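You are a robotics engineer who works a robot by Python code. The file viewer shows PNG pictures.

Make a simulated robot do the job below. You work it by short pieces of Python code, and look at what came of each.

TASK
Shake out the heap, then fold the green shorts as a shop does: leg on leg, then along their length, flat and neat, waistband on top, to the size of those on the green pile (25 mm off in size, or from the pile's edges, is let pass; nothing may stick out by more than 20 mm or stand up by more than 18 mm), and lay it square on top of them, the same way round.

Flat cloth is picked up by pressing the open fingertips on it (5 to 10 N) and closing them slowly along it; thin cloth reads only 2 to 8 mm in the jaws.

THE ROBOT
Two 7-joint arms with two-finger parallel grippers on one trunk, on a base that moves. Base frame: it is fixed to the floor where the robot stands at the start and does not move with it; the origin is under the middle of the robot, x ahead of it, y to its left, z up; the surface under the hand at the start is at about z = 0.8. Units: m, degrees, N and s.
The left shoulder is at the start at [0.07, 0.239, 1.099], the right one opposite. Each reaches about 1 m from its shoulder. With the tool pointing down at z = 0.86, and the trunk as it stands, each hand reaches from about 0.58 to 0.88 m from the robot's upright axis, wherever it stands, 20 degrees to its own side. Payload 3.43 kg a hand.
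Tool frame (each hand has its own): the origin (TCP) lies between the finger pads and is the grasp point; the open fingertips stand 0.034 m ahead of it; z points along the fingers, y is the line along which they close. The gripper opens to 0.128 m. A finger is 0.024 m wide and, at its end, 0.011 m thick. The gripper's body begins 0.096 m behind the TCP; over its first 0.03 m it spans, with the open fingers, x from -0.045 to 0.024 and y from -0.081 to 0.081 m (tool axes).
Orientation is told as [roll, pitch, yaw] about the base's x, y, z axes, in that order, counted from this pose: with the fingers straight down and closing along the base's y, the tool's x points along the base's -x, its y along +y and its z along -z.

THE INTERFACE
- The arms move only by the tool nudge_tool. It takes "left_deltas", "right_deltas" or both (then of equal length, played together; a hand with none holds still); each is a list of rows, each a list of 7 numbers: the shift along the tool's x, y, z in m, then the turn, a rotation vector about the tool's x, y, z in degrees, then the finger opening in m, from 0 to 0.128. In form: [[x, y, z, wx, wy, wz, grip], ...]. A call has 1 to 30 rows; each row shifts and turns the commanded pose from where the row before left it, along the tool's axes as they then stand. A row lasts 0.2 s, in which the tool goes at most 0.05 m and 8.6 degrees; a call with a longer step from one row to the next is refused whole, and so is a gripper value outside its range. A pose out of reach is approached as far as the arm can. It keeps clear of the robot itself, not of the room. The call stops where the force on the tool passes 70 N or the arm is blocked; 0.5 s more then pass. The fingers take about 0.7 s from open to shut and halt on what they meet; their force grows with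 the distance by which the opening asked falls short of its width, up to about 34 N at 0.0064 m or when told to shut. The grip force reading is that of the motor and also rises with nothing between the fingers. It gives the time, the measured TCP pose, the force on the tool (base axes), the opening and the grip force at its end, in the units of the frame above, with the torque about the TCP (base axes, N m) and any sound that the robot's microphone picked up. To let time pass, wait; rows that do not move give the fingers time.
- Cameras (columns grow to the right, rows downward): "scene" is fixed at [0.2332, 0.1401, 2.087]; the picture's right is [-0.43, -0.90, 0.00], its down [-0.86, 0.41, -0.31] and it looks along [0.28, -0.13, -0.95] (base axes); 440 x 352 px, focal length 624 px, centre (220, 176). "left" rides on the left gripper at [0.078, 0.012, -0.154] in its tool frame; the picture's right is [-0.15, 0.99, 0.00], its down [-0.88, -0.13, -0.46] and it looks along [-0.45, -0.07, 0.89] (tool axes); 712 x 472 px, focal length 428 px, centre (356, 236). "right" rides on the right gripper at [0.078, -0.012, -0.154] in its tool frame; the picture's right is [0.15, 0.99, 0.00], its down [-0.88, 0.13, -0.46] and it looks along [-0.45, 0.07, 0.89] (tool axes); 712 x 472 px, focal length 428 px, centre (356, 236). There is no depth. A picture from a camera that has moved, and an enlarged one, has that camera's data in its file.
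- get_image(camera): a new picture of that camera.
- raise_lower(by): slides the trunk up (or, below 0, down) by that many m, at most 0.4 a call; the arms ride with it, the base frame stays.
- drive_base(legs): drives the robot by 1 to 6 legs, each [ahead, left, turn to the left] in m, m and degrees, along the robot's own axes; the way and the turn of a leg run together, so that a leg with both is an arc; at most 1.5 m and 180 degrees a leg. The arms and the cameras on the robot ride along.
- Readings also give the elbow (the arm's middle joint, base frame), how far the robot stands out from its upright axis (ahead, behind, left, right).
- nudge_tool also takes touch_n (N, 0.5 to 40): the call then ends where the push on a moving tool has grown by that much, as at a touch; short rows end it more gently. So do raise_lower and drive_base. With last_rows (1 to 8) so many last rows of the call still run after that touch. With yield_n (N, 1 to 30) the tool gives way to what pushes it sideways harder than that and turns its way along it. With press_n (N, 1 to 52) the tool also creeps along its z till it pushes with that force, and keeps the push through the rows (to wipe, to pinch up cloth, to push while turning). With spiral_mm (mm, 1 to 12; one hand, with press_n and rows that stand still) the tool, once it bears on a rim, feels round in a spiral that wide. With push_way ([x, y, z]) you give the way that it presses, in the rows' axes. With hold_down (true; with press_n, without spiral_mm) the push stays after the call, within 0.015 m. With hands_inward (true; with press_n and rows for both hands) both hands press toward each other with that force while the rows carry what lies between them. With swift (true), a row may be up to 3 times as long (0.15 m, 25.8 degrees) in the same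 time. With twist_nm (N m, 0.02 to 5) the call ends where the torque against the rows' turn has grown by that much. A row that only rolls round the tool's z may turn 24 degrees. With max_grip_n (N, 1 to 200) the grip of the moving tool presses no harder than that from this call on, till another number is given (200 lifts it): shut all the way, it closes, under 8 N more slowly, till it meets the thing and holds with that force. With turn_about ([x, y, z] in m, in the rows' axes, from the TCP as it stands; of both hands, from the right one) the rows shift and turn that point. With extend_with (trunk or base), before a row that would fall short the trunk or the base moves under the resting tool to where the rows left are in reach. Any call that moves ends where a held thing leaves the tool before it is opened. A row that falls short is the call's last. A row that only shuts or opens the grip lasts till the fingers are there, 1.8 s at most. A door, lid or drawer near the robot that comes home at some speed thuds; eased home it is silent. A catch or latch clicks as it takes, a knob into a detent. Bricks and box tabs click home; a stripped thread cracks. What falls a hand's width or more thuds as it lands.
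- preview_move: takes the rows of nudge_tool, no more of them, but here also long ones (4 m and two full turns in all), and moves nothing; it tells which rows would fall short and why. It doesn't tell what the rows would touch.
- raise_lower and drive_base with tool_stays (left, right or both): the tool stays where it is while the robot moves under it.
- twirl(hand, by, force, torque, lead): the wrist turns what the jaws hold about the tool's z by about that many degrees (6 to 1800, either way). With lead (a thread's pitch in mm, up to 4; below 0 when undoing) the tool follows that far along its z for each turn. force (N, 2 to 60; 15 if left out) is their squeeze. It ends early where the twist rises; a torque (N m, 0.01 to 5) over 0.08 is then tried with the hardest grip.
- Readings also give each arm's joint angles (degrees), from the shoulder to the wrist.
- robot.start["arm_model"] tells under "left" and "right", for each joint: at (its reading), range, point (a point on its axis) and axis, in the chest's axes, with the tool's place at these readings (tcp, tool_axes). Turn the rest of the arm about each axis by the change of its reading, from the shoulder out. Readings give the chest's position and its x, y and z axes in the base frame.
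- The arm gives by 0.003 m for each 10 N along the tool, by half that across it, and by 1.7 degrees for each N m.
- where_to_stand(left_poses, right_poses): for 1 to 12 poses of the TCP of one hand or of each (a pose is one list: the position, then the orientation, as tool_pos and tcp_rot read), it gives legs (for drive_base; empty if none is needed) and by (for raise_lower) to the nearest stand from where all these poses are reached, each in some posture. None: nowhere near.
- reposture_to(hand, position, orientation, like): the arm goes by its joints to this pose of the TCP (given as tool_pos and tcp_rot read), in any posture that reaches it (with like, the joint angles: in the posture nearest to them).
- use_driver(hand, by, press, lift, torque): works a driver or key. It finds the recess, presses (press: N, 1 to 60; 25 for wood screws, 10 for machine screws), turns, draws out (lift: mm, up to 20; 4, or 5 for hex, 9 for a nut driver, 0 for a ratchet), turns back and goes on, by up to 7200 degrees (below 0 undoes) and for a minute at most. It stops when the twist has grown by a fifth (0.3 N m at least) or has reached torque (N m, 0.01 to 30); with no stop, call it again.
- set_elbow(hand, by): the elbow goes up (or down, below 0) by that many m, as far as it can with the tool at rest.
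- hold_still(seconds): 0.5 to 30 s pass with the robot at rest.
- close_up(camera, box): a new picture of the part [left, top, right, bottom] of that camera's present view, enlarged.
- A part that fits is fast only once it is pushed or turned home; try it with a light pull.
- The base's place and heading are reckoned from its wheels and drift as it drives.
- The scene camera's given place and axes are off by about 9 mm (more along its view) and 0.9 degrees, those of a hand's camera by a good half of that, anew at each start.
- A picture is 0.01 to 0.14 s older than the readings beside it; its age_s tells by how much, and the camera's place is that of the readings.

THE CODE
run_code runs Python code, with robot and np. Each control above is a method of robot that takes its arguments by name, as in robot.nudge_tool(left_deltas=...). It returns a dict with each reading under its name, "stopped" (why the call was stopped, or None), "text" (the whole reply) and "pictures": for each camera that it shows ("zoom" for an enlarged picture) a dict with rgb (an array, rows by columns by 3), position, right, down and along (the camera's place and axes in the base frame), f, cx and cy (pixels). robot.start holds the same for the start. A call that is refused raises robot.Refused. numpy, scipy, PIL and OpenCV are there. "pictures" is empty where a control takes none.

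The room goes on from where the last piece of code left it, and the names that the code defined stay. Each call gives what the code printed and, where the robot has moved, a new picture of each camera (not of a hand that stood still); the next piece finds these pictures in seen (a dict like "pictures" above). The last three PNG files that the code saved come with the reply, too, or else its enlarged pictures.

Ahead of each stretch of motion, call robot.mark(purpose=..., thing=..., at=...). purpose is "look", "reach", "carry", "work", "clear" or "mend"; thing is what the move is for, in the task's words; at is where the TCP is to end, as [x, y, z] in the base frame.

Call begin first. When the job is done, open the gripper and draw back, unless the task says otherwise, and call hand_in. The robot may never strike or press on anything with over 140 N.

Request:
begin()

```text
The code runs in /workdir/runs/start0.
clock: 0.0
left_tool_pos: [0.6997, 0.2161, 1.0692]
left_tcp_rot: [0.1, 0.1, 0.0]
left_ft_force: [0.0, 0.0, 0.0]
left_ft_torque: [0.0, 0.0, 0.0]
left_grip_width: 0.128
left_gripper_force: 0.1
left_joint angles: [114.7, 28.8, -101.9, 72.2, 110.3, -96.8, 42.3]
left_elbow: [0.4281, 0.418, 1.256]
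right_tool_pos: [0.6124, -0.3541, 1.1142]
right_tcp_rot: [0.0, 0.1, 0.0]
right_ft_force: [0.0, 0.0, 0.0]
right_ft_torque: [0.0, 0.0, 0.0]
right_grip_width: 0.128
right_gripper_force: 0.0
right_joint angles: [129.3, 46.2, -113.0, 86.6, -64.3, 98.2, -143.2]
right_elbow: [0.324, -0.528, 1.291]
trunk travel left (down, up): [-0.579, 0.361]
robot x, y, heading: [-0.0009, 0.0006, -0.0]
stands out: [0.76, 0.3, 0.5, 0.61]
chest position: [0.0049, -0.0006, 1.0987]
chest axes: [[1.0, 0.0, -0.0045], [0.0, 1.0, 0.0006], [0.0045, -0.0006, 1.0]]
at 0 s; pictures: scene, right, left
```

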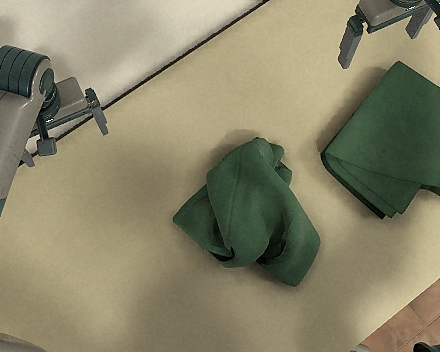

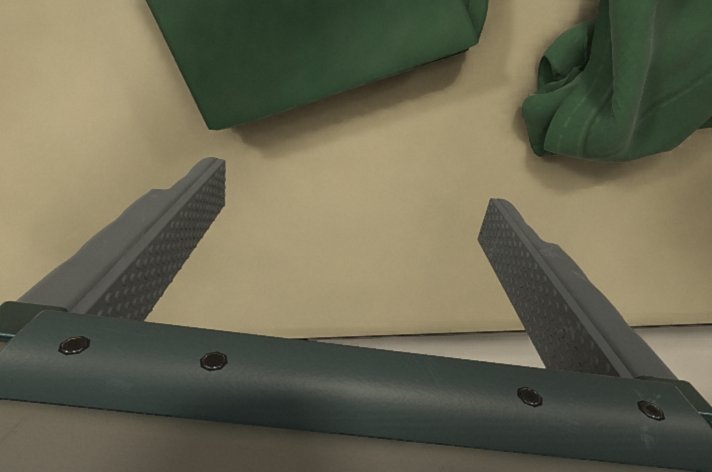

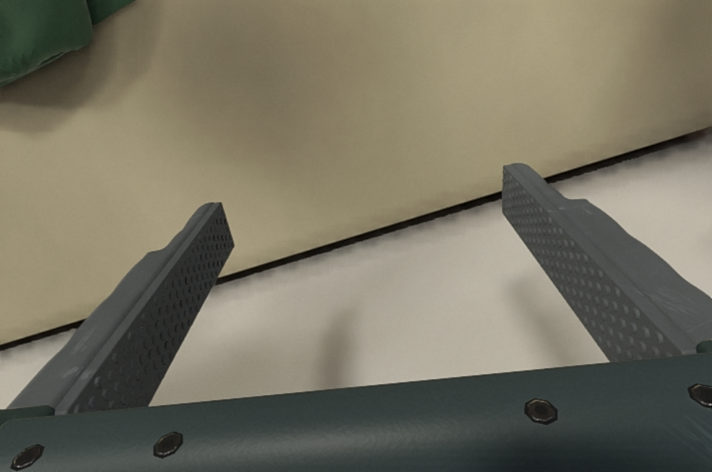

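```python
import numpy as np, cv2, json
from PIL import Image
print(robot.start.keys())
for k,v in robot.start['pictures'].items():
    print(k,{a:(b if a!='rgb' else b.shape) for a,b in v.items()})
print(robot.start['arm_model'])
a=robot.close_up(camera='scene',box=[160,120,340,300])
b=robot.close_up(camera='scene',box=[300,45,440,235])
print({k:v for k,v in a['pictures']['zoom'].items() if k!='rgb'}, a['pictures']['zoom']['rgb'].shape)
```

```text
dict_keys(['stopped', 'text', 'clock', 'left_tool_pos', 'left_tcp_rot', 'left_ft_force', 'left_ft_torque', 'left_grip_width', 'left_gripper_force', 'left_joint angles', 'left_elbow', 'right_tool_pos', 'right_tcp_rot', 'right_ft_force', 'right_ft_torque', 'right_grip_width', 'right_gripper_force', 'right_joint angles', 'right_elbow', 'trunk travel left (down, up)', 'robot x, y, heading', 'stands out', 'chest position', 'chest axes', 'pictures', 'arm_model'])
scene {'position': array([0.2332, 0.1401, 2.087 ]), 'right': array([-0.4269, -0.9043,  0.    ]), 'down': array([-0.8602,  0.406 , -0.3086]), 'along': array([ 0.2791, -0.1317, -0.9512]), 'f': 624.3, 'cx': 220.0, 'cy': 176.0, 'age_s': 0.095, 'rgb': (352, 440, 3)}
right {'position': array([ 0.5351, -0.3649,  1.2686]), 'right': array([-1.479e-01,  9.890e-01,  7.000e-04]), 'down': array([0.8815, 0.1316, 0.4535]), 'along': array([ 0.4484,  0.0676, -0.8912]), 'f': 428.0, 'cx': 356.0, 'cy': 236.0, 'age_s': 0.03, 'rgb': (472, 712, 3)}
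left {'position': array([0.6219, 0.2277, 1.2234]), 'right': array([1.450e-01, 9.894e-01, 6.000e-04]), 'down': array([ 0.8816, -0.1295,  0.4538]), 'along': array([ 0.4491, -0.0652, -0.8911]), 'f': 428.0, 'cx': 356.0, 'cy': 236.0, 'age_s': 0.035, 'rgb': (472, 712, 3)}
{'left': {'at': [114.74, 28.84, -101.94, 72.21, 110.26, -96.83, 42.33], 'range': [[-66.0, 170.0], [-23.0, 147.0], [-147.0, 147.0], [2.0, 144.0], [-164.0, 164.0], [-115.0, 115.0], [-172.0, 172.0]], 'point': [[0.0651, 0.1639, 0.0006], [0.0651, 0.2401, 0.0005], [0.1671, 0.3021, 0.0481], [0.422, 0.4188, 0.1594], [0.5205, 0.3703, 0.1842], [0.6883, 0.2173, 0.2127], [0.6888, 0.2173, 0.1577]], 'axis': [[0.0, -1.0, 0.0006], [-0.4225, 0.0005, 0.9063], [-0.7939, -0.4825, -0.3699], [0.3229, 0.1807, -0.929], [-0.7331, 0.6686, -0.1248], [-0.6734, -0.7393, -0.0052], [-0.0078, 0.0002, 1.0]], 'slides': [False, False, False, False, False, False, False], 'tcp': [0.6902, 0.2173, -0.0233], 'tool_axes': [[-1.0, 0.0, -0.0078], [0.0, 1.0, -0.0002], [0.0078, -0.0002, -1.0]]}, 'right': {'at': [129.33, 46.24, -113.03, 86.61, -64.32, 98.18, -143.22], 'range': [[-66.0, 170.0], [-23.0, 147.0], [-147.0, 147.0], [2.0, 144.0], [-164.0, 164.0], [-115.0, 115.0], [-172.0, 172.0]], 'point': [[0.0651, -0.1627, 0.0007], [0.0651, -0.2388, 0.0008], [0.1336, -0.3316, 0.0575], [0.3183, -0.5274, 0.1937], [0.4195, -0.4883, 0.2238], [0.6007, -0.3526, 0.2576], [0.6011, -0.3526, 0.2026]], 'axis': [[0.0, -1.0, 0.0006], [0.6373, -0.0004, -0.7707], [0.533, -0.722, 0.4411], [-0.3687, 0.2711, 0.8891], [0.7917, 0.5928, 0.1476], [-0.5987, 0.801, -0.0051], [0.0073, -0.0009, -1.0]], 'slides': [False, False, False, False, False, False, False], 'tcp': [0.6024, -0.3528, 0.0216], 'tool_axes': [[-1.0, -0.0001, -0.0073], [-0.0001, 1.0, -0.0009], [0.0073, -0.0009, -1.0]]}}
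{'position': array([0.2332, 0.1401, 2.087 ]), 'right': array([-0.4269, -0.9043,  0.    ]), 'down': array([-0.8602,  0.406 , -0.3086]), 'along': array([ 0.2791, -0.1317, -0.9512]), 'f': 1220.8, 'cx': 161.3, 'cy': 109.5, 'age_s': 0.095} (352, 440, 3)
at 0 s; pictures: 002_zoom.png, 003_zoom.png
```

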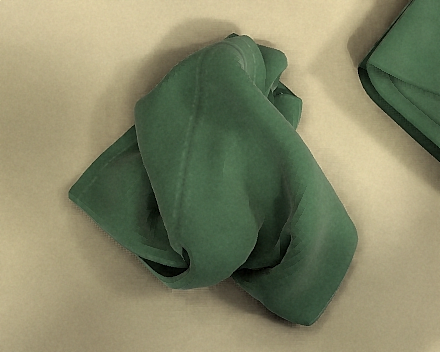

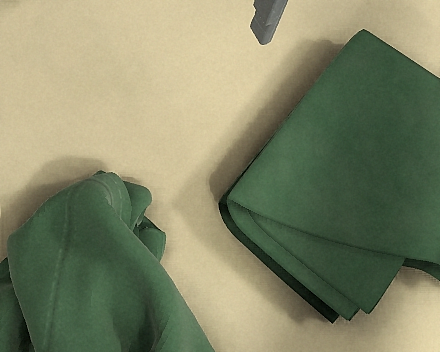

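```python
from scipy.spatial.transform import Rotation as Rot
def proj(p,P):
    P=np.asarray(P,float); d=P-p['position']
    z=d@p['along']
    return np.stack([p['cx']+p['f']*(d@p['right'])/z, p['cy']+p['f']*(d@p['down'])/z],-1)
def ray(p,u,v):
    d=p['along']+(u-p['cx'])/p['f']*p['right']+(v-p['cy'])/p['f']*p['down']
    return d/np.linalg.norm(d)
def back(p,u,v,z=0.8):
    d=ray(p,u,v); t=(z-p['position'][2])/d[2]
    return p['position']+t*d
def tri(obs):
    A=np.zeros((3,3));b=np.zeros(3)
    for p,u,v in obs:
        d=ray(p,u,v);M=np.eye(3)-np.outer(d,d);A+=M;b+=M@p['position']
    X=np.linalg.solve(A,b)
    return X,[np.round(proj(p,X)-[u,v],1) for p,u,v in obs]
def mosaic(cam='scene',n=4,region=None):
    full=robot.get_image(camera=cam)['pictures'][cam]
    H,W=full['rgb'].shape[:2]
    out=cv2.resize(full['rgb'],(W*n,H*n),interpolation=cv2.INTER_CUBIC)
    tw,th=W/n,H/n
    m=dict(full); m['f']=full['f']*n; m['cx']=full['cx']*n; m['cy']=full['cy']*n
    for i in range(n):
        for j in range(n):
            box=[j*tw,i*th,(j+1)*tw,(i+1)*th]
            if region is not None and (box[2]<region[0] or box[0]>region[2] or box[3]<region[1] or box[1]>region[3]): continue
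            z=robot.close_up(camera=cam,box=box)['pictures']['zoom']
            s=m['f']/z['f']
            M=np.array([[s,0,m['cx']-s*z['cx']],[0,s,m['cy']-s*z['cy']]])
            w=cv2.warpAffine(z['rgb'],M,(W*n,H*n),borderMode=cv2.BORDER_REPLICATE)
            x0,y0,x1,y1=[int(round(b*n)) for b in box]
            out[y0:y1,x0:x1]=w[y0:y1,x0:x1]
    m['rgb']=out
    return m
def topview(p,xr=(0.1,1.0),yr=(-0.7,0.6),z=0.8,res=0.001,grid=0.1,gain=1.0):
    xs=np.arange(xr[1],xr[0],-res); ys=np.arange(yr[1],yr[0],-res)
    X,Y=np.meshgrid(xs,ys,indexing='ij')
    P=np.stack([X,Y,np.full_like(X,z)],-1)
    uv=proj(p,P).astype(np.float32)
    bad=((P-p['position'])@p['along'])<=0
    uv[bad]=-10
    im=cv2.remap(p['rgb'],uv[...,0],uv[...,1],cv2.INTER_LINEAR)
    im=np.clip(im.astype(float)*gain,0,255).astype(np.uint8)
    if grid:
        for x in np.arange(np.ceil(xr[0]/grid-1e-6)*grid,xr[1],grid):
            r=int(round((xr[1]-x)/res)); ov=im.copy();cv2.line(ov,(0,r),(im.shape[1],r),(255,255,255),1);im=cv2.addWeighted(ov,0.3,im,0.7,0)
            cv2.putText(im,'%.2f'%x,(2,r-2),0,0.45,(255,0,0),1)
        for y in np.arange(np.ceil(yr[0]/grid-1e-6)*grid,yr[1],grid):
            c=int(round((yr[1]-y)/res)); ov=im.copy();cv2.line(ov,(c,0),(c,im.shape[0]),(255,255,255),1);im=cv2.addWeighted(ov,0.3,im,0.7,0)
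            cv2.putText(im,'%.2f'%y,(c+2,12),0,0.45,(255,0,0),1)
    return im
def save(im,name): Image.fromarray(np.ascontiguousarray(im)).save(name)
m0=mosaic('scene',4)
save(m0['rgb'],'m0.png')
save(topview(m0,gain=1.3),'t0.png')
S0=robot.start['pictures']
```

```text
at 0 s; pictures: m0.png, t0.png
```

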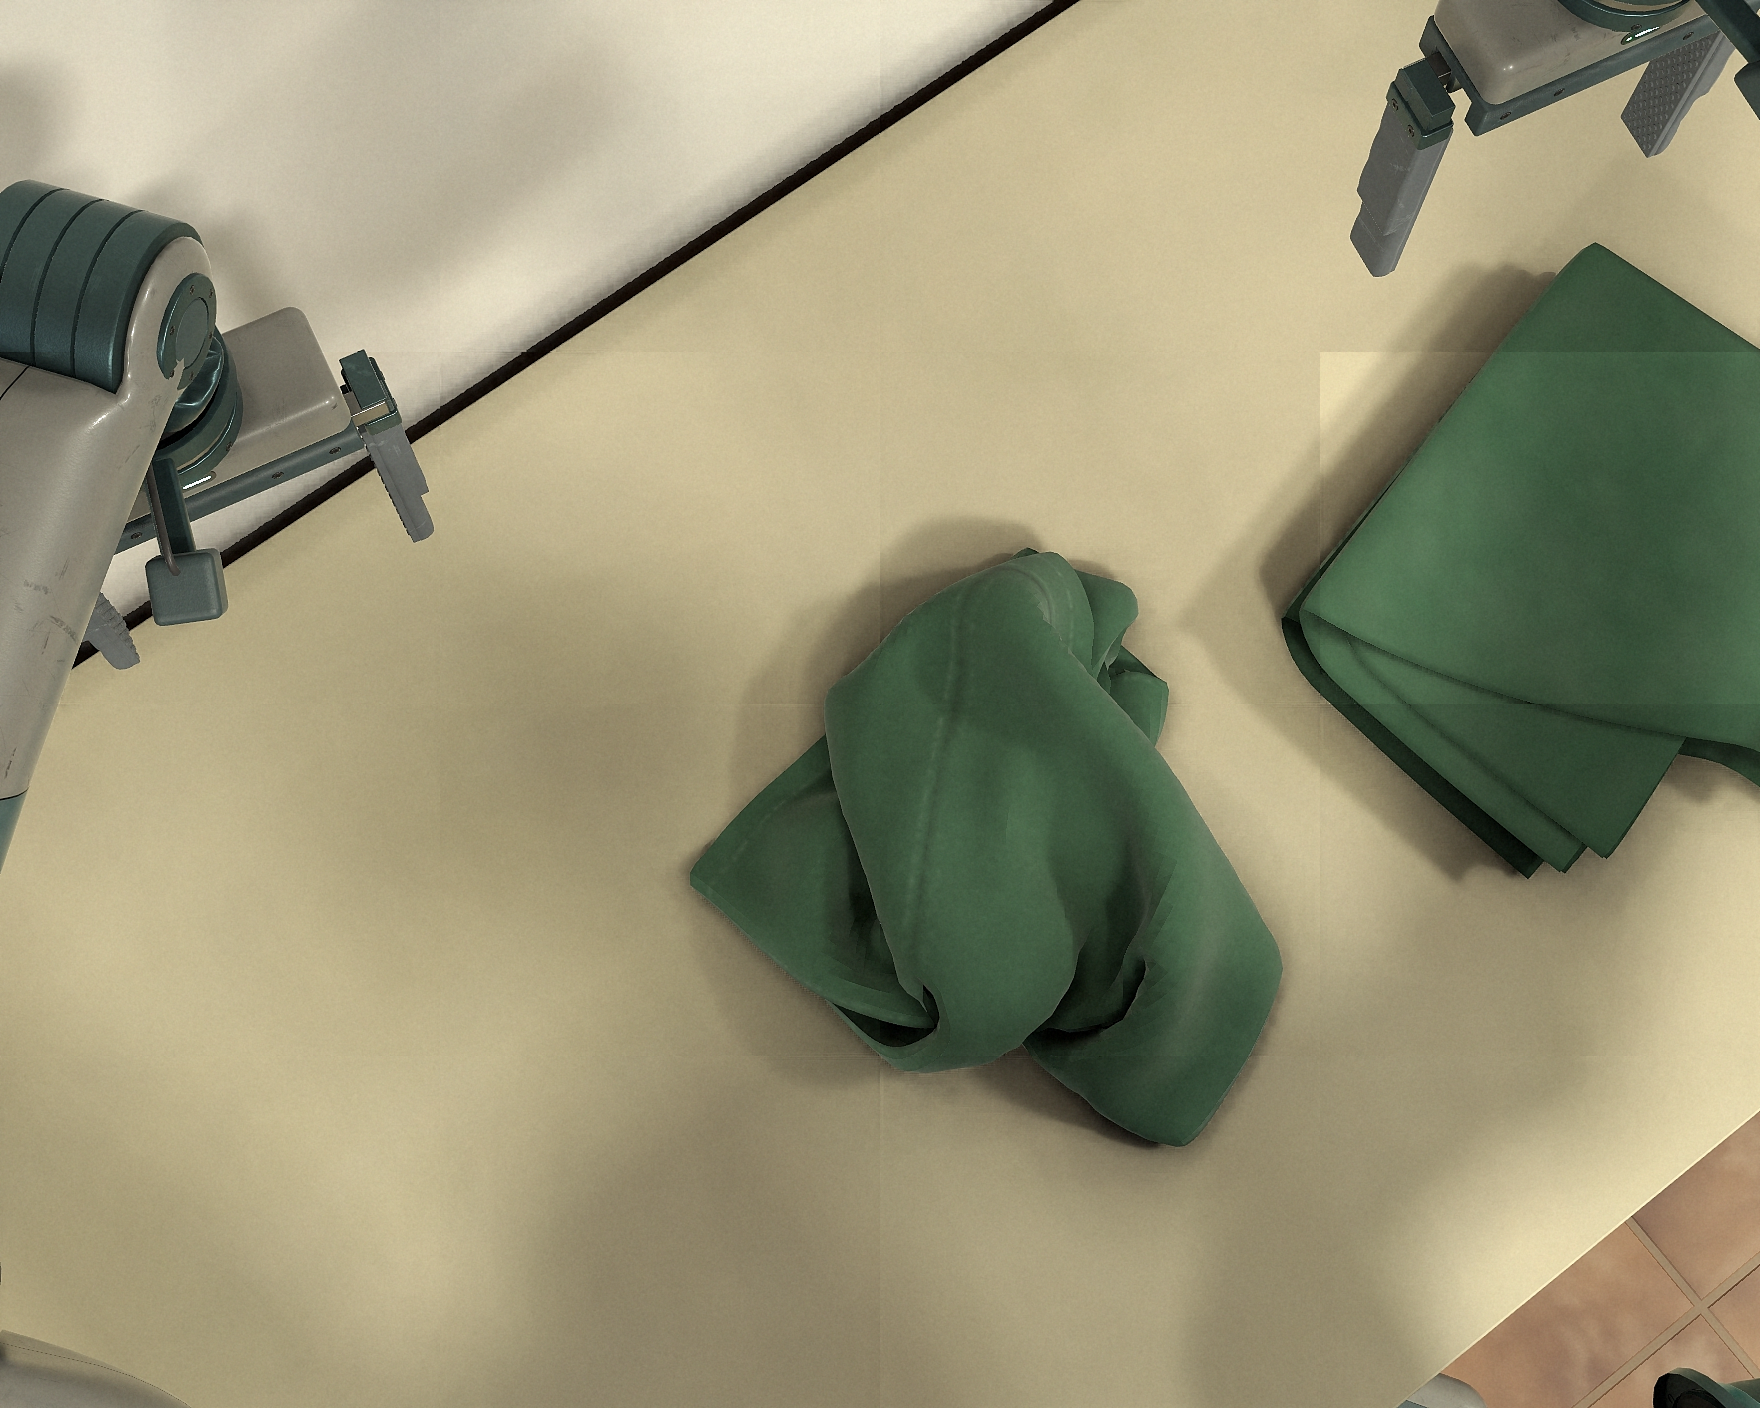

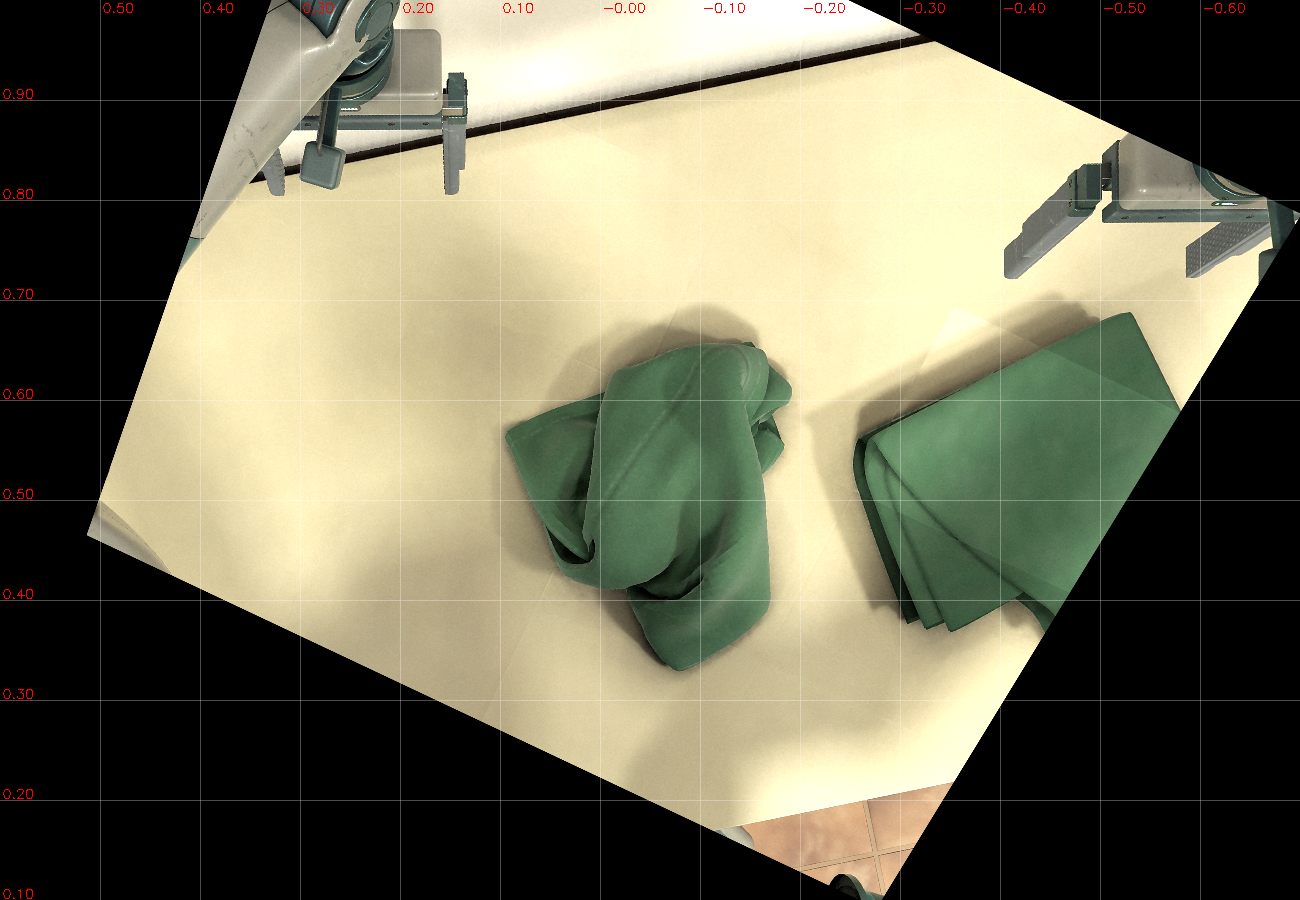

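```python
mr0=mosaic('right',2); ml0=mosaic('left',2)
save(mr0['rgb'],'mr0.png'); save(ml0['rgb'],'ml0.png')
def enh(im,g=0.6): return (255*(im/255.)**g).astype(np.uint8)
m6=mosaic('scene',6,region=[160,120,340,300])
save(enh(m6['rgb'][780:1760,1000:1960],0.7),'heap.png')
```

```text
at 0 s; pictures: mr0.png, ml0.png, heap.png
```

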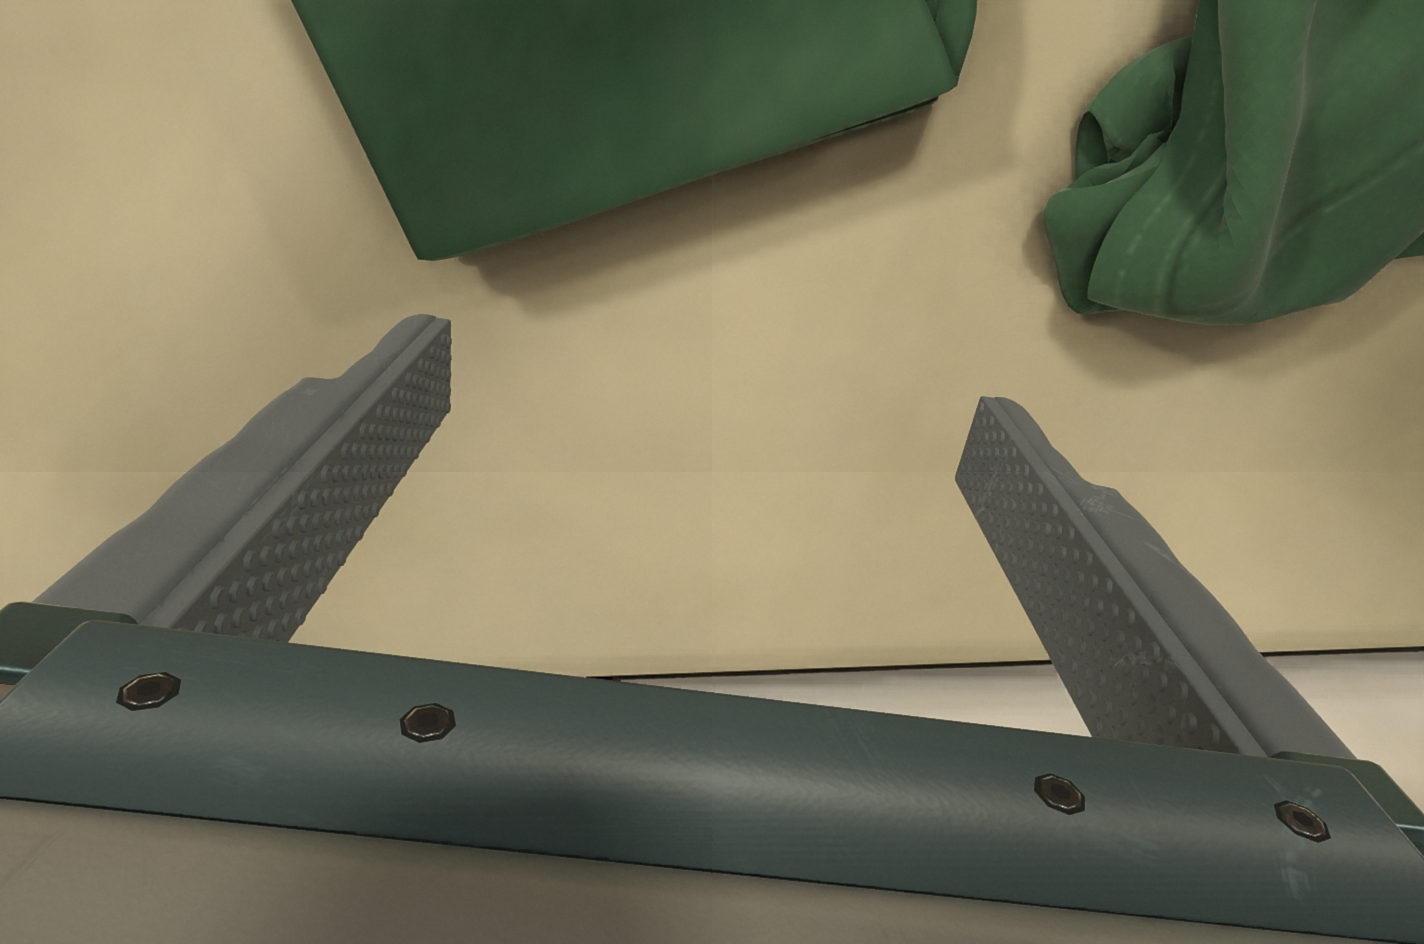

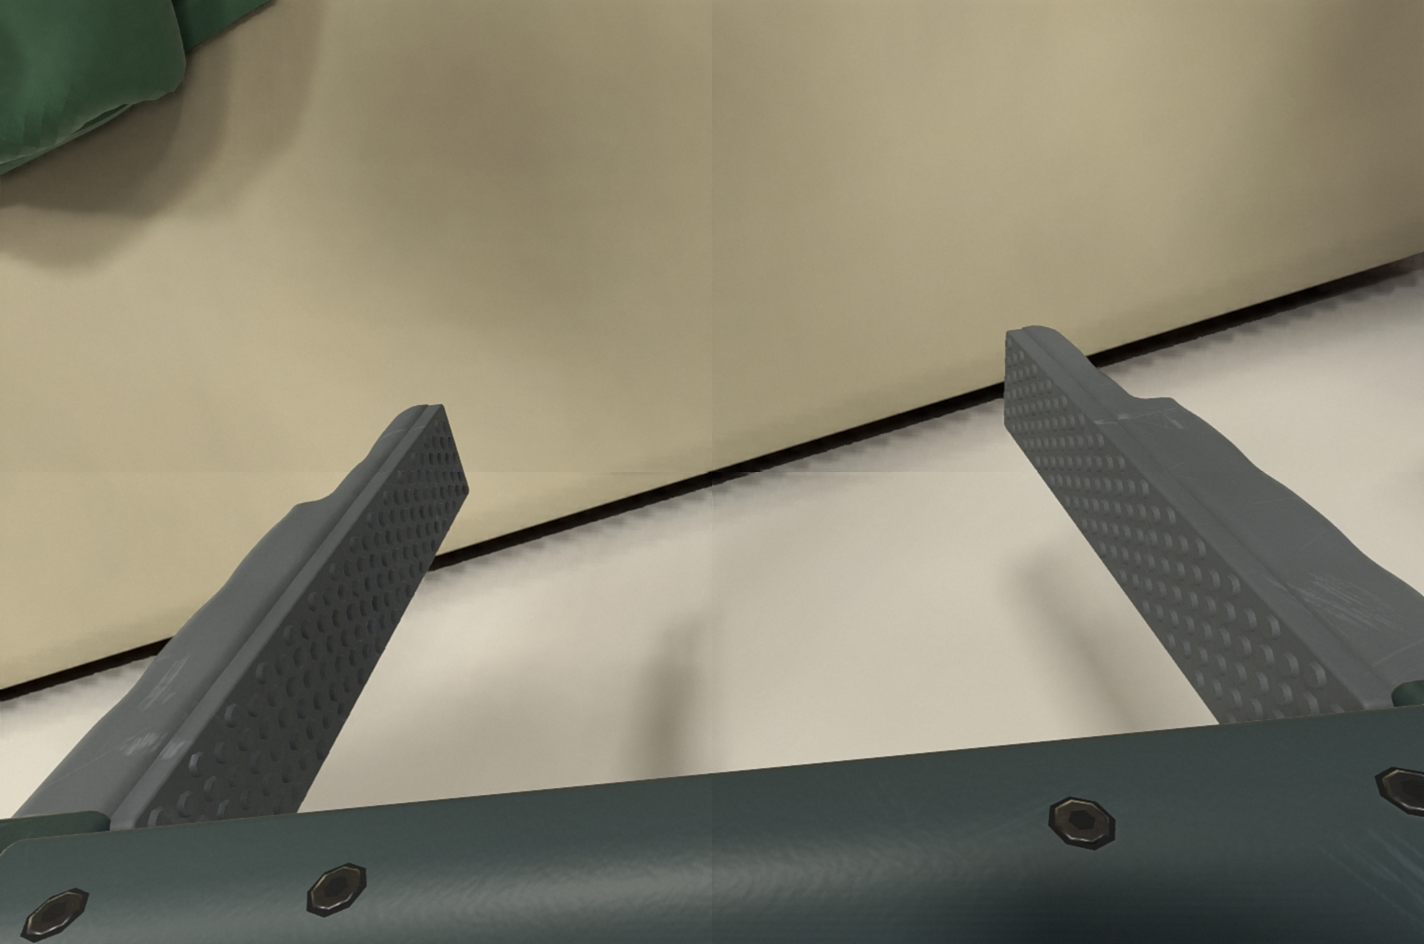

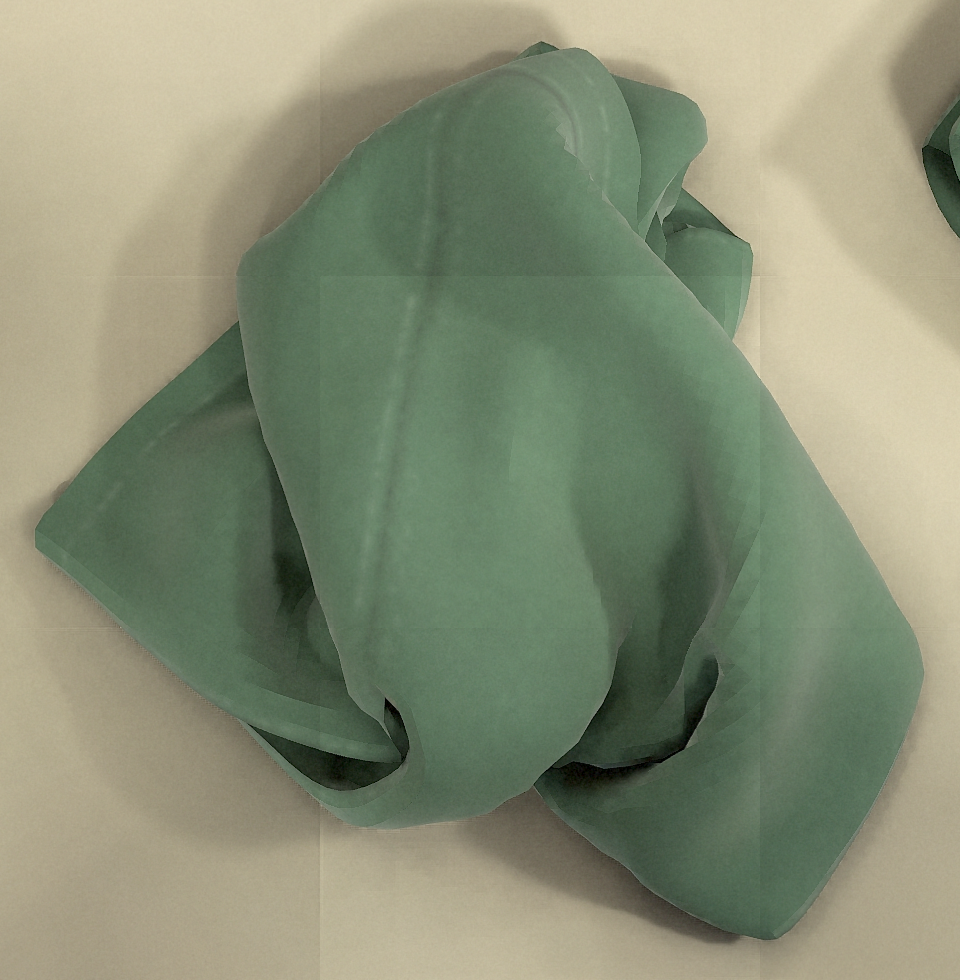

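```python
print('pile corner far right',tri([(m0,1594,243),(mr0,420,259)]))
print('pile corner far left',tri([(m0,1303,612),(mr0,957,85)]))
print('heap pts',tri([(m0,1168,684),(mr0,1085,112)]), tri([(m0,1030,548),(mr0,1082,313)]))
for nm,p,pts in [('scene',m0,[(1055,0),(70,657),(560,326)]),('right',mr0,[(600,677),(1420,647)]),('left',ml0,[(0,690),(1420,254)])]:
    print(nm,[np.round(back(p,*q),3) for q in pts])
print('near edge',back(m0,1760,1110),back(m0,1420,1390))
AM=robot.start['arm_model']
def fk(side,q):
    m=AM[side]; R=np.eye(3); t=np.zeros(3); pts=[]
    for i in range(7):
        a=np.array(m['axis'][i]); a=a/np.linalg.norm(a); p=np.array(m['point'][i])
        pts.append(R@p+t)
        Ri=Rot.from_rotvec(a*np.radians(q[i]-m['at'][i])).as_matrix()
        t=t+R@(p-Ri@p); R=R@Ri
    return R@np.array(m['tcp'])+t, R@np.array(m['tool_axes']).T, np.array(pts)
print(fk('left',AM['left']['at'])[:2])
R0=np.diag([-1.,1,-1])
def RPY(r,p,y): return Rot.from_euler('xyz',[r,p,y],degrees=True).as_matrix()@R0
def toRPY(R): return Rot.from_matrix(R@R0.T).as_euler('xyz',degrees=True)
for x in [0.3,0.4,0.5,0.6,0.7,0.8]:
    r=robot.where_to_stand(left_poses=[[x,0.15,0.835,0,0,0]],right_poses=[[x,-0.15,0.835,0,0,0]])
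    print(x,r['text'])
```

```text
pile corner far right (array([ 0.63805214, -0.46748468,  0.9220829 ]), [array([8.8, 9.1]), array([ 4.4, 16.5])])
pile corner far left (array([ 0.54160391, -0.2538126 ,  0.85670729]), [array([5.7, 5.1]), array([1.3, 9.6])])
heap pts (array([ 0.54464053, -0.18018725,  0.8220313 ]), [array([5.7, 5.8]), array([0.5, 9.5])]) (array([ 0.64314796, -0.1473841 ,  0.82179828]), [array([ 6.5, 10.6]), array([-1.1, 12.9])])
scene [array([ 0.965, -0.321,  0.8  ]), array([0.824, 0.35 , 0.8  ]), array([0.893, 0.03 , 0.8  ])]
right [array([ 0.942, -0.383,  0.8  ]), array([0.832, 0.171, 0.8  ])]
left [array([ 0.924, -0.275,  0.8  ]), array([0.767, 0.558, 0.8  ])]
near edge [ 0.21881769 -0.35389595  0.8       ] [ 0.17168421 -0.12788638  0.8       ]
(array([ 0.6902,  0.2173, -0.0233]), array([[-1.0e+00,  0.0e+00,  7.8e-03],
       [ 0.0e+00,  1.0e+00, -2.0e-04],
       [-7.8e-03, -2.0e-04, -1.0e+00]]))
0.3 legs: [[-0.075, 0.0, 0.0]]
by: 0.0
0.4 legs: []
by: 0.0
0.5 legs: []
by: 0.0
0.6 legs: []
by: 0.0
0.7 legs: [[0.075, 0.0, 0.0]]
by: 0.0
0.8 legs: [[0.15, 0.0, 0.0]]
by: 0.0
at 0 s; pictures: scene
```

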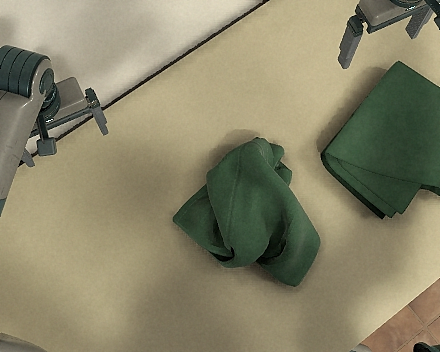

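```python
from scipy.optimize import least_squares
def ik(side,P,R,chest,q0=None,margin=4,tries=6):
    m=AM[side]; lo=np.array(m['range'])[:,0]+margin; hi=np.array(m['range'])[:,1]-margin
    rng=np.random.default_rng(0); best=None
    for k in range(tries):
        s=np.array(m['at'] if q0 is None else q0,float)
        if k: s=s+rng.normal(0,20,7)
        s=np.clip(s,lo+0.1,hi-0.1)
        def f(q):
            p,r,_=fk(side,q)
            return np.r_[(p+chest-P)*100,Rot.from_matrix(r@R.T).as_rotvec()*30,(q-s)*1e-4]
        o=least_squares(f,s,bounds=(lo,hi),max_nfev=60)
        e=np.linalg.norm(o.fun[:6])
        if best is None or e<best[0]: best=(e,o.x)
        if e<0.05: break
    return best
import time
t=time.time()
for cz in [1.0,1.1,1.2,1.3]:
    print('chest z',cz)
    for z in [0.835,1.3]:
      for y in [0.25,0.0]:
        print('  z',z,'y',y,' '.join('%.2f:%s'%(x,'Y' if ik('left',np.array([x,y,z]),R0,np.array([0,0,cz]),tries=2)[0]<0.1 else '-') for x in np.arange(0.25,0.95,0.1)))
print(time.time()-t)
z1=robot.close_up(camera='scene',box=[70,90,143,148])['pictures']['zoom']
z2=robot.close_up(camera='scene',box=[0,125,73,183])['pictures']['zoom']
z3=robot.close_up(camera='scene',box=[315,20,388,78])['pictures']['zoom']
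z4=robot.close_up(camera='scene',box=[367,0,440,58])['pictures']['zoom']
def tips(pos,R,w):
    out=[]
    for s in (-1,1):
        for x in (-0.012,0.012):
            for yy in (w/2,w/2+0.011):
                out.append(pos+R@np.array([x,s*yy,0.034]))
    return np.array(out)
st=robot.start
TL=tips(np.array(st['left_tool_pos']),RPY(*st['left_tcp_rot']),0.128);TR=tips(np.array(st['right_tool_pos']),RPY(*st['right_tcp_rot']),0.128)
ims=[]
for z in (z1,z2,z3,z4):
    im=cv2.resize(z['rgb'],None,fx=1.5,fy=1.5,interpolation=cv2.INTER_CUBIC)
    for q in proj(z,np.r_[TL,TR])*1.5: cv2.circle(im,(int(q[0]),int(q[1])),2,(255,0,0),-1)
    ims.append(im)
save(np.vstack([np.hstack(ims[:2]),np.hstack(ims[2:])]),'tips.png')
```

```text
chest z 1.0
  z 0.835 y 0.25 0.25:- 0.35:- 0.45:Y 0.55:Y 0.65:Y 0.75:Y 0.85:-
  z 0.835 y 0.0 0.25:- 0.35:Y 0.45:Y 0.55:Y 0.65:Y 0.75:Y 0.85:-
  z 1.3 y 0.25 0.25:- 0.35:- 0.45:- 0.55:- 0.65:- 0.75:- 0.85:-
  z 1.3 y 0.0 0.25:Y 0.35:Y 0.45:Y 0.55:- 0.65:- 0.75:- 0.85:-
chest z 1.1
  z 0.835 y 0.25 0.25:- 0.35:- 0.45:Y 0.55:Y 0.65:Y 0.75:Y 0.85:-
  z 0.835 y 0.0 0.25:- 0.35:Y 0.45:Y 0.55:Y 0.65:Y 0.75:Y 0.85:-
  z 1.3 y 0.25 0.25:Y 0.35:Y 0.45:Y 0.55:Y 0.65:Y 0.75:- 0.85:-
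  z 1.3 y 0.0 0.25:Y 0.35:Y 0.45:Y 0.55:Y 0.65:- 0.75:- 0.85:-
chest z 1.2
  z 0.835 y 0.25 0.25:- 0.35:- 0.45:Y 0.55:Y 0.65:Y 0.75:Y 0.85:-
  z 0.835 y 0.0 0.25:- 0.35:Y 0.45:Y 0.55:Y 0.65:Y 0.75:Y 0.85:-
  z 1.3 y 0.25 0.25:Y 0.35:Y 0.45:Y 0.55:Y 0.65:Y 0.75:Y 0.85:-
  z 1.3 y 0.0 0.25:Y 0.35:Y 0.45:Y 0.55:Y 0.65:Y 0.75:- 0.85:-
chest z 1.3
  z 0.835 y 0.25 0.25:- 0.35:Y 0.45:Y 0.55:Y 0.65:Y 0.75:Y 0.85:-
  z 0.835 y 0.0 0.25:Y 0.35:Y 0.45:Y 0.55:Y 0.65:Y 0.75:Y 0.85:-
  z 1.3 y 0.25 0.25:- 0.35:Y 0.45:Y 0.55:Y 0.65:Y 0.75:Y 0.85:-
  z 1.3 y 0.0 0.25:Y 0.35:Y 0.45:Y 0.55:Y 0.65:Y 0.75:Y 0.85:-
8.40927529335022
at 0 s; pictures: tips.png
```

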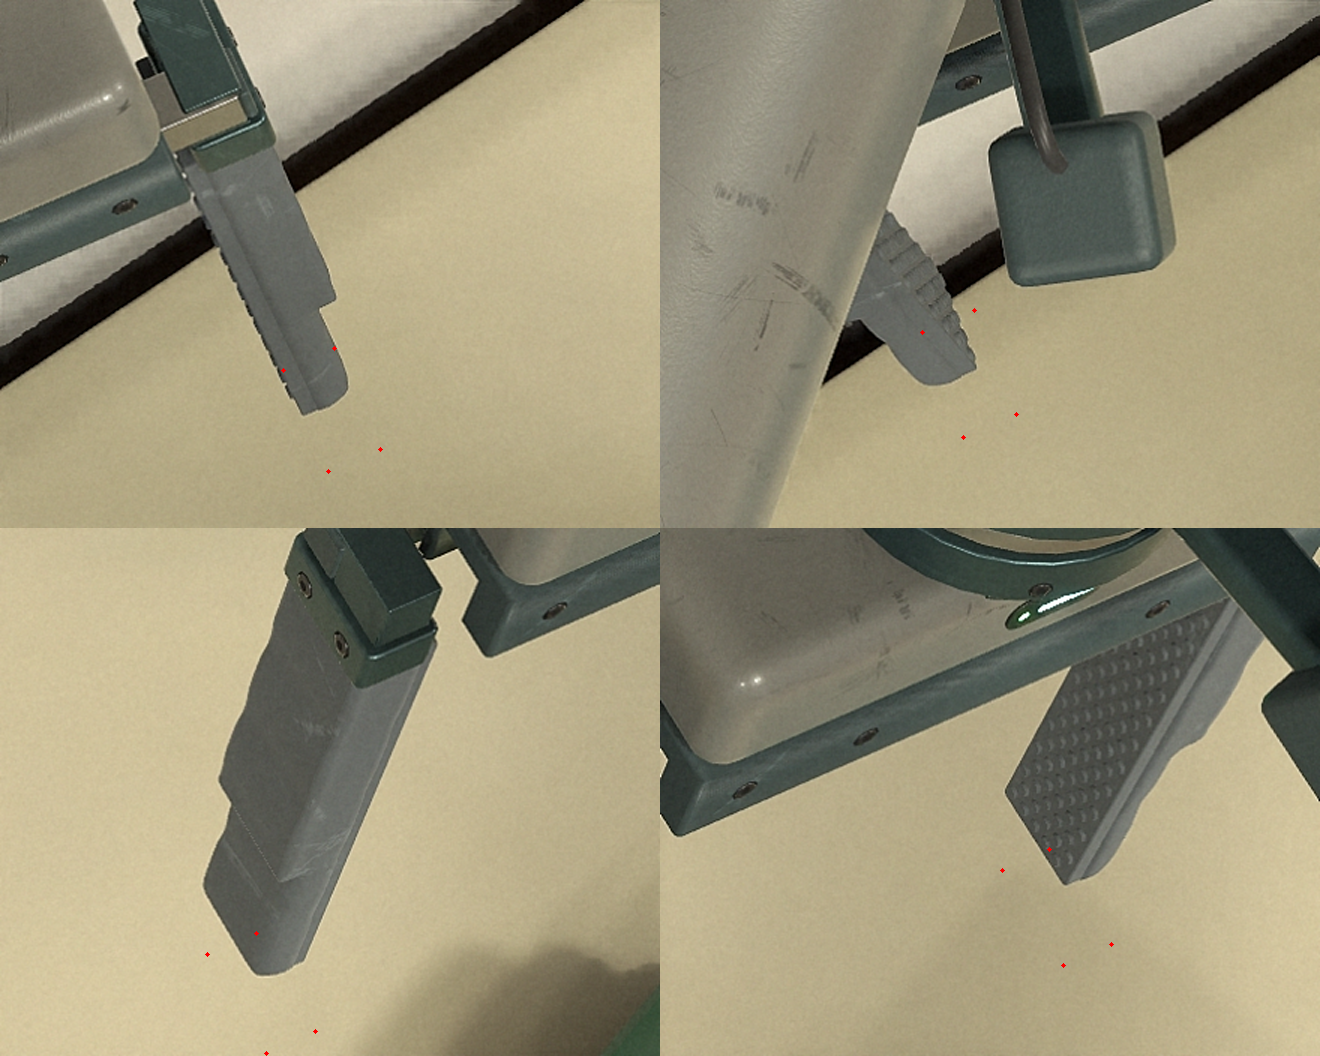

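```python
CAL={'scene':np.zeros(6),'left':np.zeros(6),'right':np.zeros(6)}
def cor(p,cam,c=None):
    c=CAL[cam] if c is None else c
    Rc=np.stack([p['right'],p['down'],p['along']],1)
    u,_,vt=np.linalg.svd(Rc); Rc=u@vt
    q=dict(p); q['position']=p['position']+Rc@c[:3]
    Rn=Rc@Rot.from_rotvec(c[3:]).as_matrix()
    q['right'],q['down'],q['along']=Rn.T
    return q
def tp(pos,R,x,y,z=0.034): return np.array(pos)+R@np.array([x,y,z])
PL,RL=st['left_tool_pos'],RPY(*st['left_tcp_rot']); PR,RR=st['right_tool_pos'],RPY(*st['right_tcp_rot'])
KN=[('scene',z1,(304/1.5,415/1.5),tp(PL,RL,.012,-.064)),('scene',z2,(316/1.5,369/1.5),tp(PL,RL,.012,.064)),
    ('scene',z3,(304/1.5,433/1.5),tp(PR,RR,.012,.064)),('scene',z4,(405/1.5,356/1.5),tp(PR,RR,.012,-.064)),('scene',z4,(345/1.5,264/1.5),tp(PR,RR,-.012,-.064)),
    ('right',mr0,(451,320),tp(PR,RR,.012,-.064)),('right',mr0,(451,408),tp(PR,RR,-.012,-.064)),('right',mr0,(981,397),tp(PR,RR,.012,.064)),('right',mr0,(955,480),tp(PR,RR,-.012,.064)),
    ('left',ml0,(443,404),tp(PL,RL,.012,-.064)),('left',ml0,(469,491),tp(PL,RL,-.012,-.064)),('left',ml0,(1006,331),tp(PL,RL,.012,.064)),('left',ml0,(1004,424),tp(PL,RL,-.012,.064))]
for c,p,uv,X in KN: print(c,np.round(proj(p,X)-uv,1))
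TIE=[[('scene',m0,(1168,684)),('right',mr0,(1085,112))],[('scene',m0,(1303,612)),('right',mr0,(957,85))]]
def BA(verbose=True):
    names=['scene','left','right']
    X0=[tri([(p,*uv) for c,p,uv in t])[0] for t in TIE]
    def f(v):
        C={n:v[6*i:6*i+6] for i,n in enumerate(names)}; r=[]
        for c,p,uv,X in KN:
            q=cor(p,c,C[c]); d=np.linalg.norm(X-q['position'])
            r+=list((proj(q,X)-uv)/p['f']*d/0.0008)
        for k,t in enumerate(TIE):
            X=v[18+3*k:21+3*k]
            for c,p,uv in t:
                q=cor(p,c,C[c]); d=np.linalg.norm(X-q['position'])
                r+=list((proj(q,X)-uv)/p['f']*d/0.0015)
        for n in names:
            s=1 if n=='scene' else 0.55
            r+=list(C[n][:3]/(np.array([.006,.006,.01])*s))+list(C[n][3:]/(np.radians(0.6)*s))
        return np.array(r)
    o=least_squares(f,np.r_[np.zeros(18),np.ravel(X0)],loss='soft_l1',f_scale=2)
    for i,n in enumerate(names):
        CAL[n]=o.x[6*i:6*i+6]
        if verbose: print(n,np.round(CAL[n][:3]*1000,1),np.round(np.degrees(CAL[n][3:]),2))
    if verbose: print(np.round(o.fun[:-18],1)); print(np.round(o.x[18:].reshape(-1,3),3))
BA()
for nm,p,pts in [('scene',m0,[(1055,0),(70,657),(560,326)]),('right',mr0,[(600,677),(1420,647)]),('left',ml0,[(0,690),(1420,254)])]:
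    print(nm,[np.round(back(cor(p,nm),*q),3) for q in pts])
```

```text
scene [16.6 37.7]
scene [27.2 30.4]
scene [ 7.4 47.1]
scene [-0.8 54.3]
scene [-1.4 52.1]
right [-15.   -2.5]
right [-15.3   6.3]
right [ 2.8 -1.5]
right [0.7 4.3]
left [-7.5 -6.9]
left [-5.5 -5.2]
left [-23.  -10.1]
left [-20.8  -6.6]
scene [ 2.   1.8 13.1] [-0.47  0.06  0.27]
left [-2.9 -1.9  4.8] [ 0.02 -0.07 -0.2 ]
right [-1.3  0.9 -6.4] [ 0.01 -0.05 -0.15]
[-1.4  0.7  1.  -0.6  1.4 -0.5 -0.1  0.8 -0.6 -0.3  0.2 -0.6 -0.2  1.2
  0.2 -0.7 -0.2  0.4 -0.1 -0.3  0.5  0.8 -0.4 -1.2 -0.2  0.5 -0.1 -0.1
 -0.  -0.1 -0.1 -0.1 -0.  -0.1]
[[ 0.539 -0.177  0.81 ]
 [ 0.536 -0.252  0.84 ]]
scene [array([ 0.944, -0.315,  0.8  ]), array([0.809, 0.346, 0.8  ]), array([0.876, 0.031, 0.8  ])]
right [array([ 0.945, -0.385,  0.8  ]), array([0.833, 0.175, 0.8  ])]
left [array([ 0.922, -0.273,  0.8  ]), array([0.764, 0.55 , 0.8  ])]
at 0 s; pictures: none, as the robot has not moved
```

```python
from scipy.spatial.transform import Slerp
from scipy.interpolate import PchipInterpolator
ST={'r':robot.start}
def upd(r):
    if 'left_tool_pos' in r and 'right_tool_pos' in r: ST['r']=r
    else:
        d=dict(ST['r']); d.update(r); ST['r']=d
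    return r
def pose(s): r=ST['r']; return np.array(r[s+'_tool_pos'],float),RPY(*r[s+'_tcp_rot'])
GR={'left':0.128,'right':0.128}
def rep(r=None):
    r=ST['r'] if r is None else r
    print('t',r.get('clock'),'stopped',r.get('stopped'),'chest',r.get('chest position'))
    for s in('left','right'):
        if s+'_tool_pos' in r: print(' ',s,r[s+'_tool_pos'],r[s+'_tcp_rot'],'F',r[s+'_ft_force'],'w',r[s+'_grip_width'],'gf',r[s+'_gripper_force'],'q',r.get(s+'_joint angles'))
def torows(s,poses,start=None):
    p,R=pose(s) if start is None else start; rows=[]
    for P,Q,g in poses:
        rows.append([*map(float,R.T@(P-p)),*map(float,np.degrees(Rot.from_matrix(R.T@Q).as_rotvec())),float(g)]); p,R=P,Q
    return rows
def curve(s,wps):
    p,R=pose(s); Ps=[p];Rs=[R];gs=[GR[s]]
    for w in wps:
        Ps.append(np.array(w[0],float)); Rs.append(Rs[-1] if w[1] is None else w[1]); gs.append(gs[-1] if len(w)<3 or w[2] is None else w[2])
    return np.array(Ps),Rot.from_matrix(np.array(Rs)),np.array(gs)
def plan(left=None,right=None,step=0.04,ang=7.0,ease=True):
    C={s:curve(s,w) for s,w in(('left',left),('right',right)) if w}
    n=len(next(iter(C.values()))[0])
    L=np.zeros(n-1)
    for P,R,g in C.values():
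        L=np.maximum(L,np.maximum(np.linalg.norm(np.diff(P,axis=0),axis=1)/step,np.degrees((R[:-1].inv()*R[1:]).magnitude())/ang))
    T=np.r_[0,np.cumsum(np.maximum(L,0.3))]
    N=max(1,int(np.ceil(T[-1])))
    while True:
        w=np.ones(N)
        if ease and N>=4: w[0]=0.6;w[-1]=0.5
        ts=np.minimum(np.cumsum(w)/w.sum()*T[-1],T[-1]); out={}
        for s,(P,R,g) in C.items():
            PP=PchipInterpolator(T,P)(ts) if n>2 else P[0]+np.outer(ts/T[-1],P[1]-P[0])
            out[s]=torows(s,list(zip(PP,Slerp(T,R)(ts).as_matrix(),np.interp(ts,T,g))))
        A=np.array([r for v in out.values() for r in v])
        if np.linalg.norm(A[:,:3],axis=1).max()<=min(0.0495,step*1.25) and np.linalg.norm(A[:,3:6],axis=1).max()<=8.5: break
        N+=1
    return out
def prev(out):
    r=robot.preview_move(**{s+'_deltas':v[:30] for s,v in out.items()}); print('preview',len(next(iter(out.values()))),'rows:',r['text'][:900]); return r
def run(out,**kw):
    N=len(next(iter(out.values())))
    for i in range(0,N,30):
        r=upd(robot.nudge_tool(**{s+'_deltas':v[i:i+30] for s,v in out.items()},**kw))
        for s,v in out.items(): GR[s]=v[i:i+30][-1][6]
        if r['stopped']: break
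    rep(); return r
def go(left=None,right=None,step=0.04,ang=7.0,**kw): return run(plan(left,right,step,ang),**kw)
def camat(s,P,R):
    sg=1 if s=='left' else -1
    p0=S0[s]; R_0=RL if s=='left' else RR; P_0=np.array(PL if s=='left' else PR)
    M=R@R_0.T
    return dict(position=np.array(P)+M@(p0['position']-P_0),right=M@p0['right'],down=M@p0['down'],along=M@p0['along'],f=428.,cx=356.,cy=236.)
pts=np.array([[0.64,-0.49,.85],[0.54,-0.25,.85],[0.35,-0.32,.82],[0.3,-0.45,.85],[0.4,-0.65,.85],[0.62,-0.15,.83],[0.56,0.09,.8],[0.33,-0.08,.8]])
print(proj(camat('right',[0.45,-0.30,1.2],RPY(0,16,0)),pts).round())
print(proj(camat('left',[0.5,0.16,1.2],RPY(0,10,-35)),pts).round())
for s,P,R in[('right',[0.45,-0.30,1.2],RPY(0,16,0)),('left',[0.5,0.16,1.2],RPY(0,10,-35))]:
    print(ik(s,np.array(P),R,np.array([0,0,1.3])))
```

```text
[[173. 308.]
 [373. 256.]
 [338.  94.]
 [229.  26.]
 [ 42.  91.]
 [436. 319.]
 [603. 292.]
 [523. 109.]]
[[123. 499.]
 [170. 371.]
 [ 46. 302.]
 [-51. 344.]
 [-62. 462.]
 [263. 358.]
 [356. 213.]
 [146. 175.]]
(np.float64(3.10837512340687e-06), array([ 126.04691143,   52.55725539, -118.01171965,  115.22884069,
        -56.64695708,   92.08483749, -124.46243589]))
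(np.float64(9.251691056753548e-07), array([112.61948828,  33.8197059 , -99.68595411, 110.08245144,
       115.19136434, -94.57391891,  39.18866533]))
at 0 s; pictures: none, as the robot has not moved
```

```python
print(proj(camat('right',[0.50,-0.34,1.25],RPY(0,17,0)),pts).round())
robot.mark(purpose='look',thing='green pile and heap',at=[0.50,-0.34,1.25])
r=upd(robot.raise_lower(by=0.18)); rep()
o=plan(right=[([0.50,-0.34,1.25],RPY(0,17,0))]); prev(o); run(o)
mr1=mosaic('right',3)
save(enh(mr1['rgb'][:1100],0.7),'mr1.png')
```

```text
[[218. 269.]
 [404. 221.]
 [372.  71.]
 [275.   7.]
 [104.  66.]
 [461. 282.]
 [615. 259.]
 [541.  86.]]
t 2.8 stopped None chest [0.0061, -0.0008, 1.2785]
  left [0.7005, 0.216, 1.2483] [0.1, 0.2, 0.0] F [-0.4, 0.5, -0.1] w 0.128 gf 0.1 q [114.8, 28.8, -102.1, 72.3, 110.4, -96.8, 42.4]
  right [0.6126, -0.3543, 1.2937] [0.0, 0.2, 0.0] F [-0.7, 0.0, -0.4] w 0.128 gf 0.0 q [129.4, 46.3, -113.1, 86.7, -64.2, 98.2, -143.2]
preview 4 rows: every row is in reach
t 4.9 stopped None chest [0.0055, -0.0007, 1.2783]
  left [0.7001, 0.2159, 1.2491] [0.1, 0.1, 0.0] F [0.4, 0.4, -0.2] w 0.128 gf 0.1 q [114.8, 28.8, -102.1, 72.2, 110.4, -96.9, 42.3]
  right [0.4987, -0.3386, 1.2509] [-0.1, 16.8, 0.0] F [0.2, 0.1, 0.6] w 0.128 gf 0.1 q [129.5, 51.3, -115.1, 101.6, -53.6, 103.9, -133.0]
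at 5 s; pictures: scene, right, left
```

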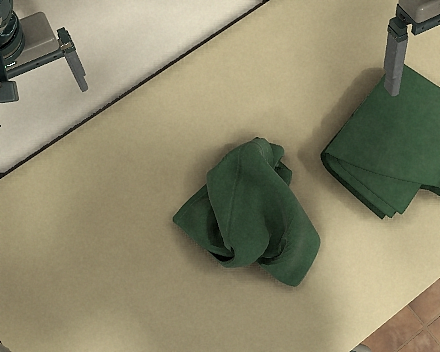

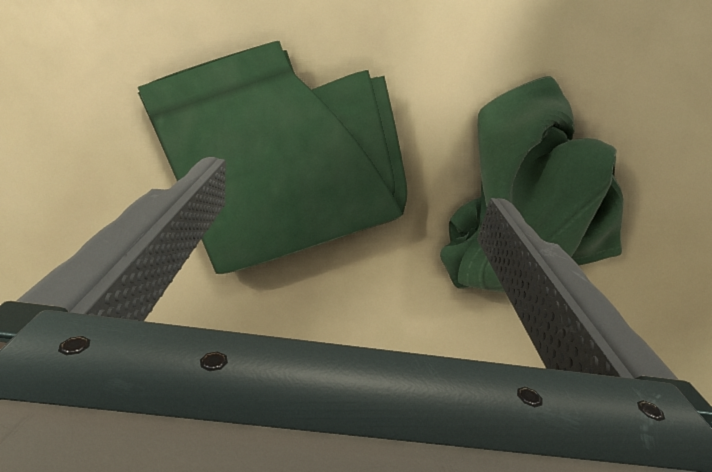

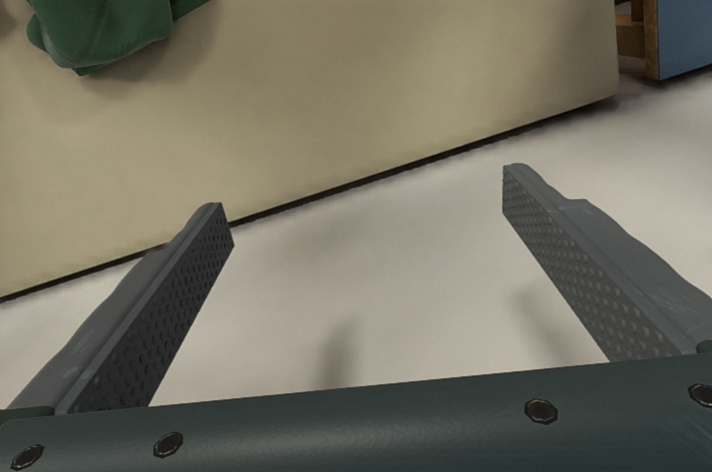

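```python
S1=dict(seen)
save(enh(mr1['rgb'][60:900,350:1300],0.6),'pile1.png')
mr6=mosaic('right',6,region=[430,60,640,300])
save(enh(mr6['rgb'][400:1800,2580:3800],0.6),'heap1.png')
print('table left end',back(cor(S1['left'],'left'),619,96),back(cor(S1['left'],'left'),615,0))
```

```text
table left end [0.7640312 0.5600504 0.8      ] [0.64704995 0.54023078 0.8       ]
at 5 s; pictures: pile1.png, heap1.png
```

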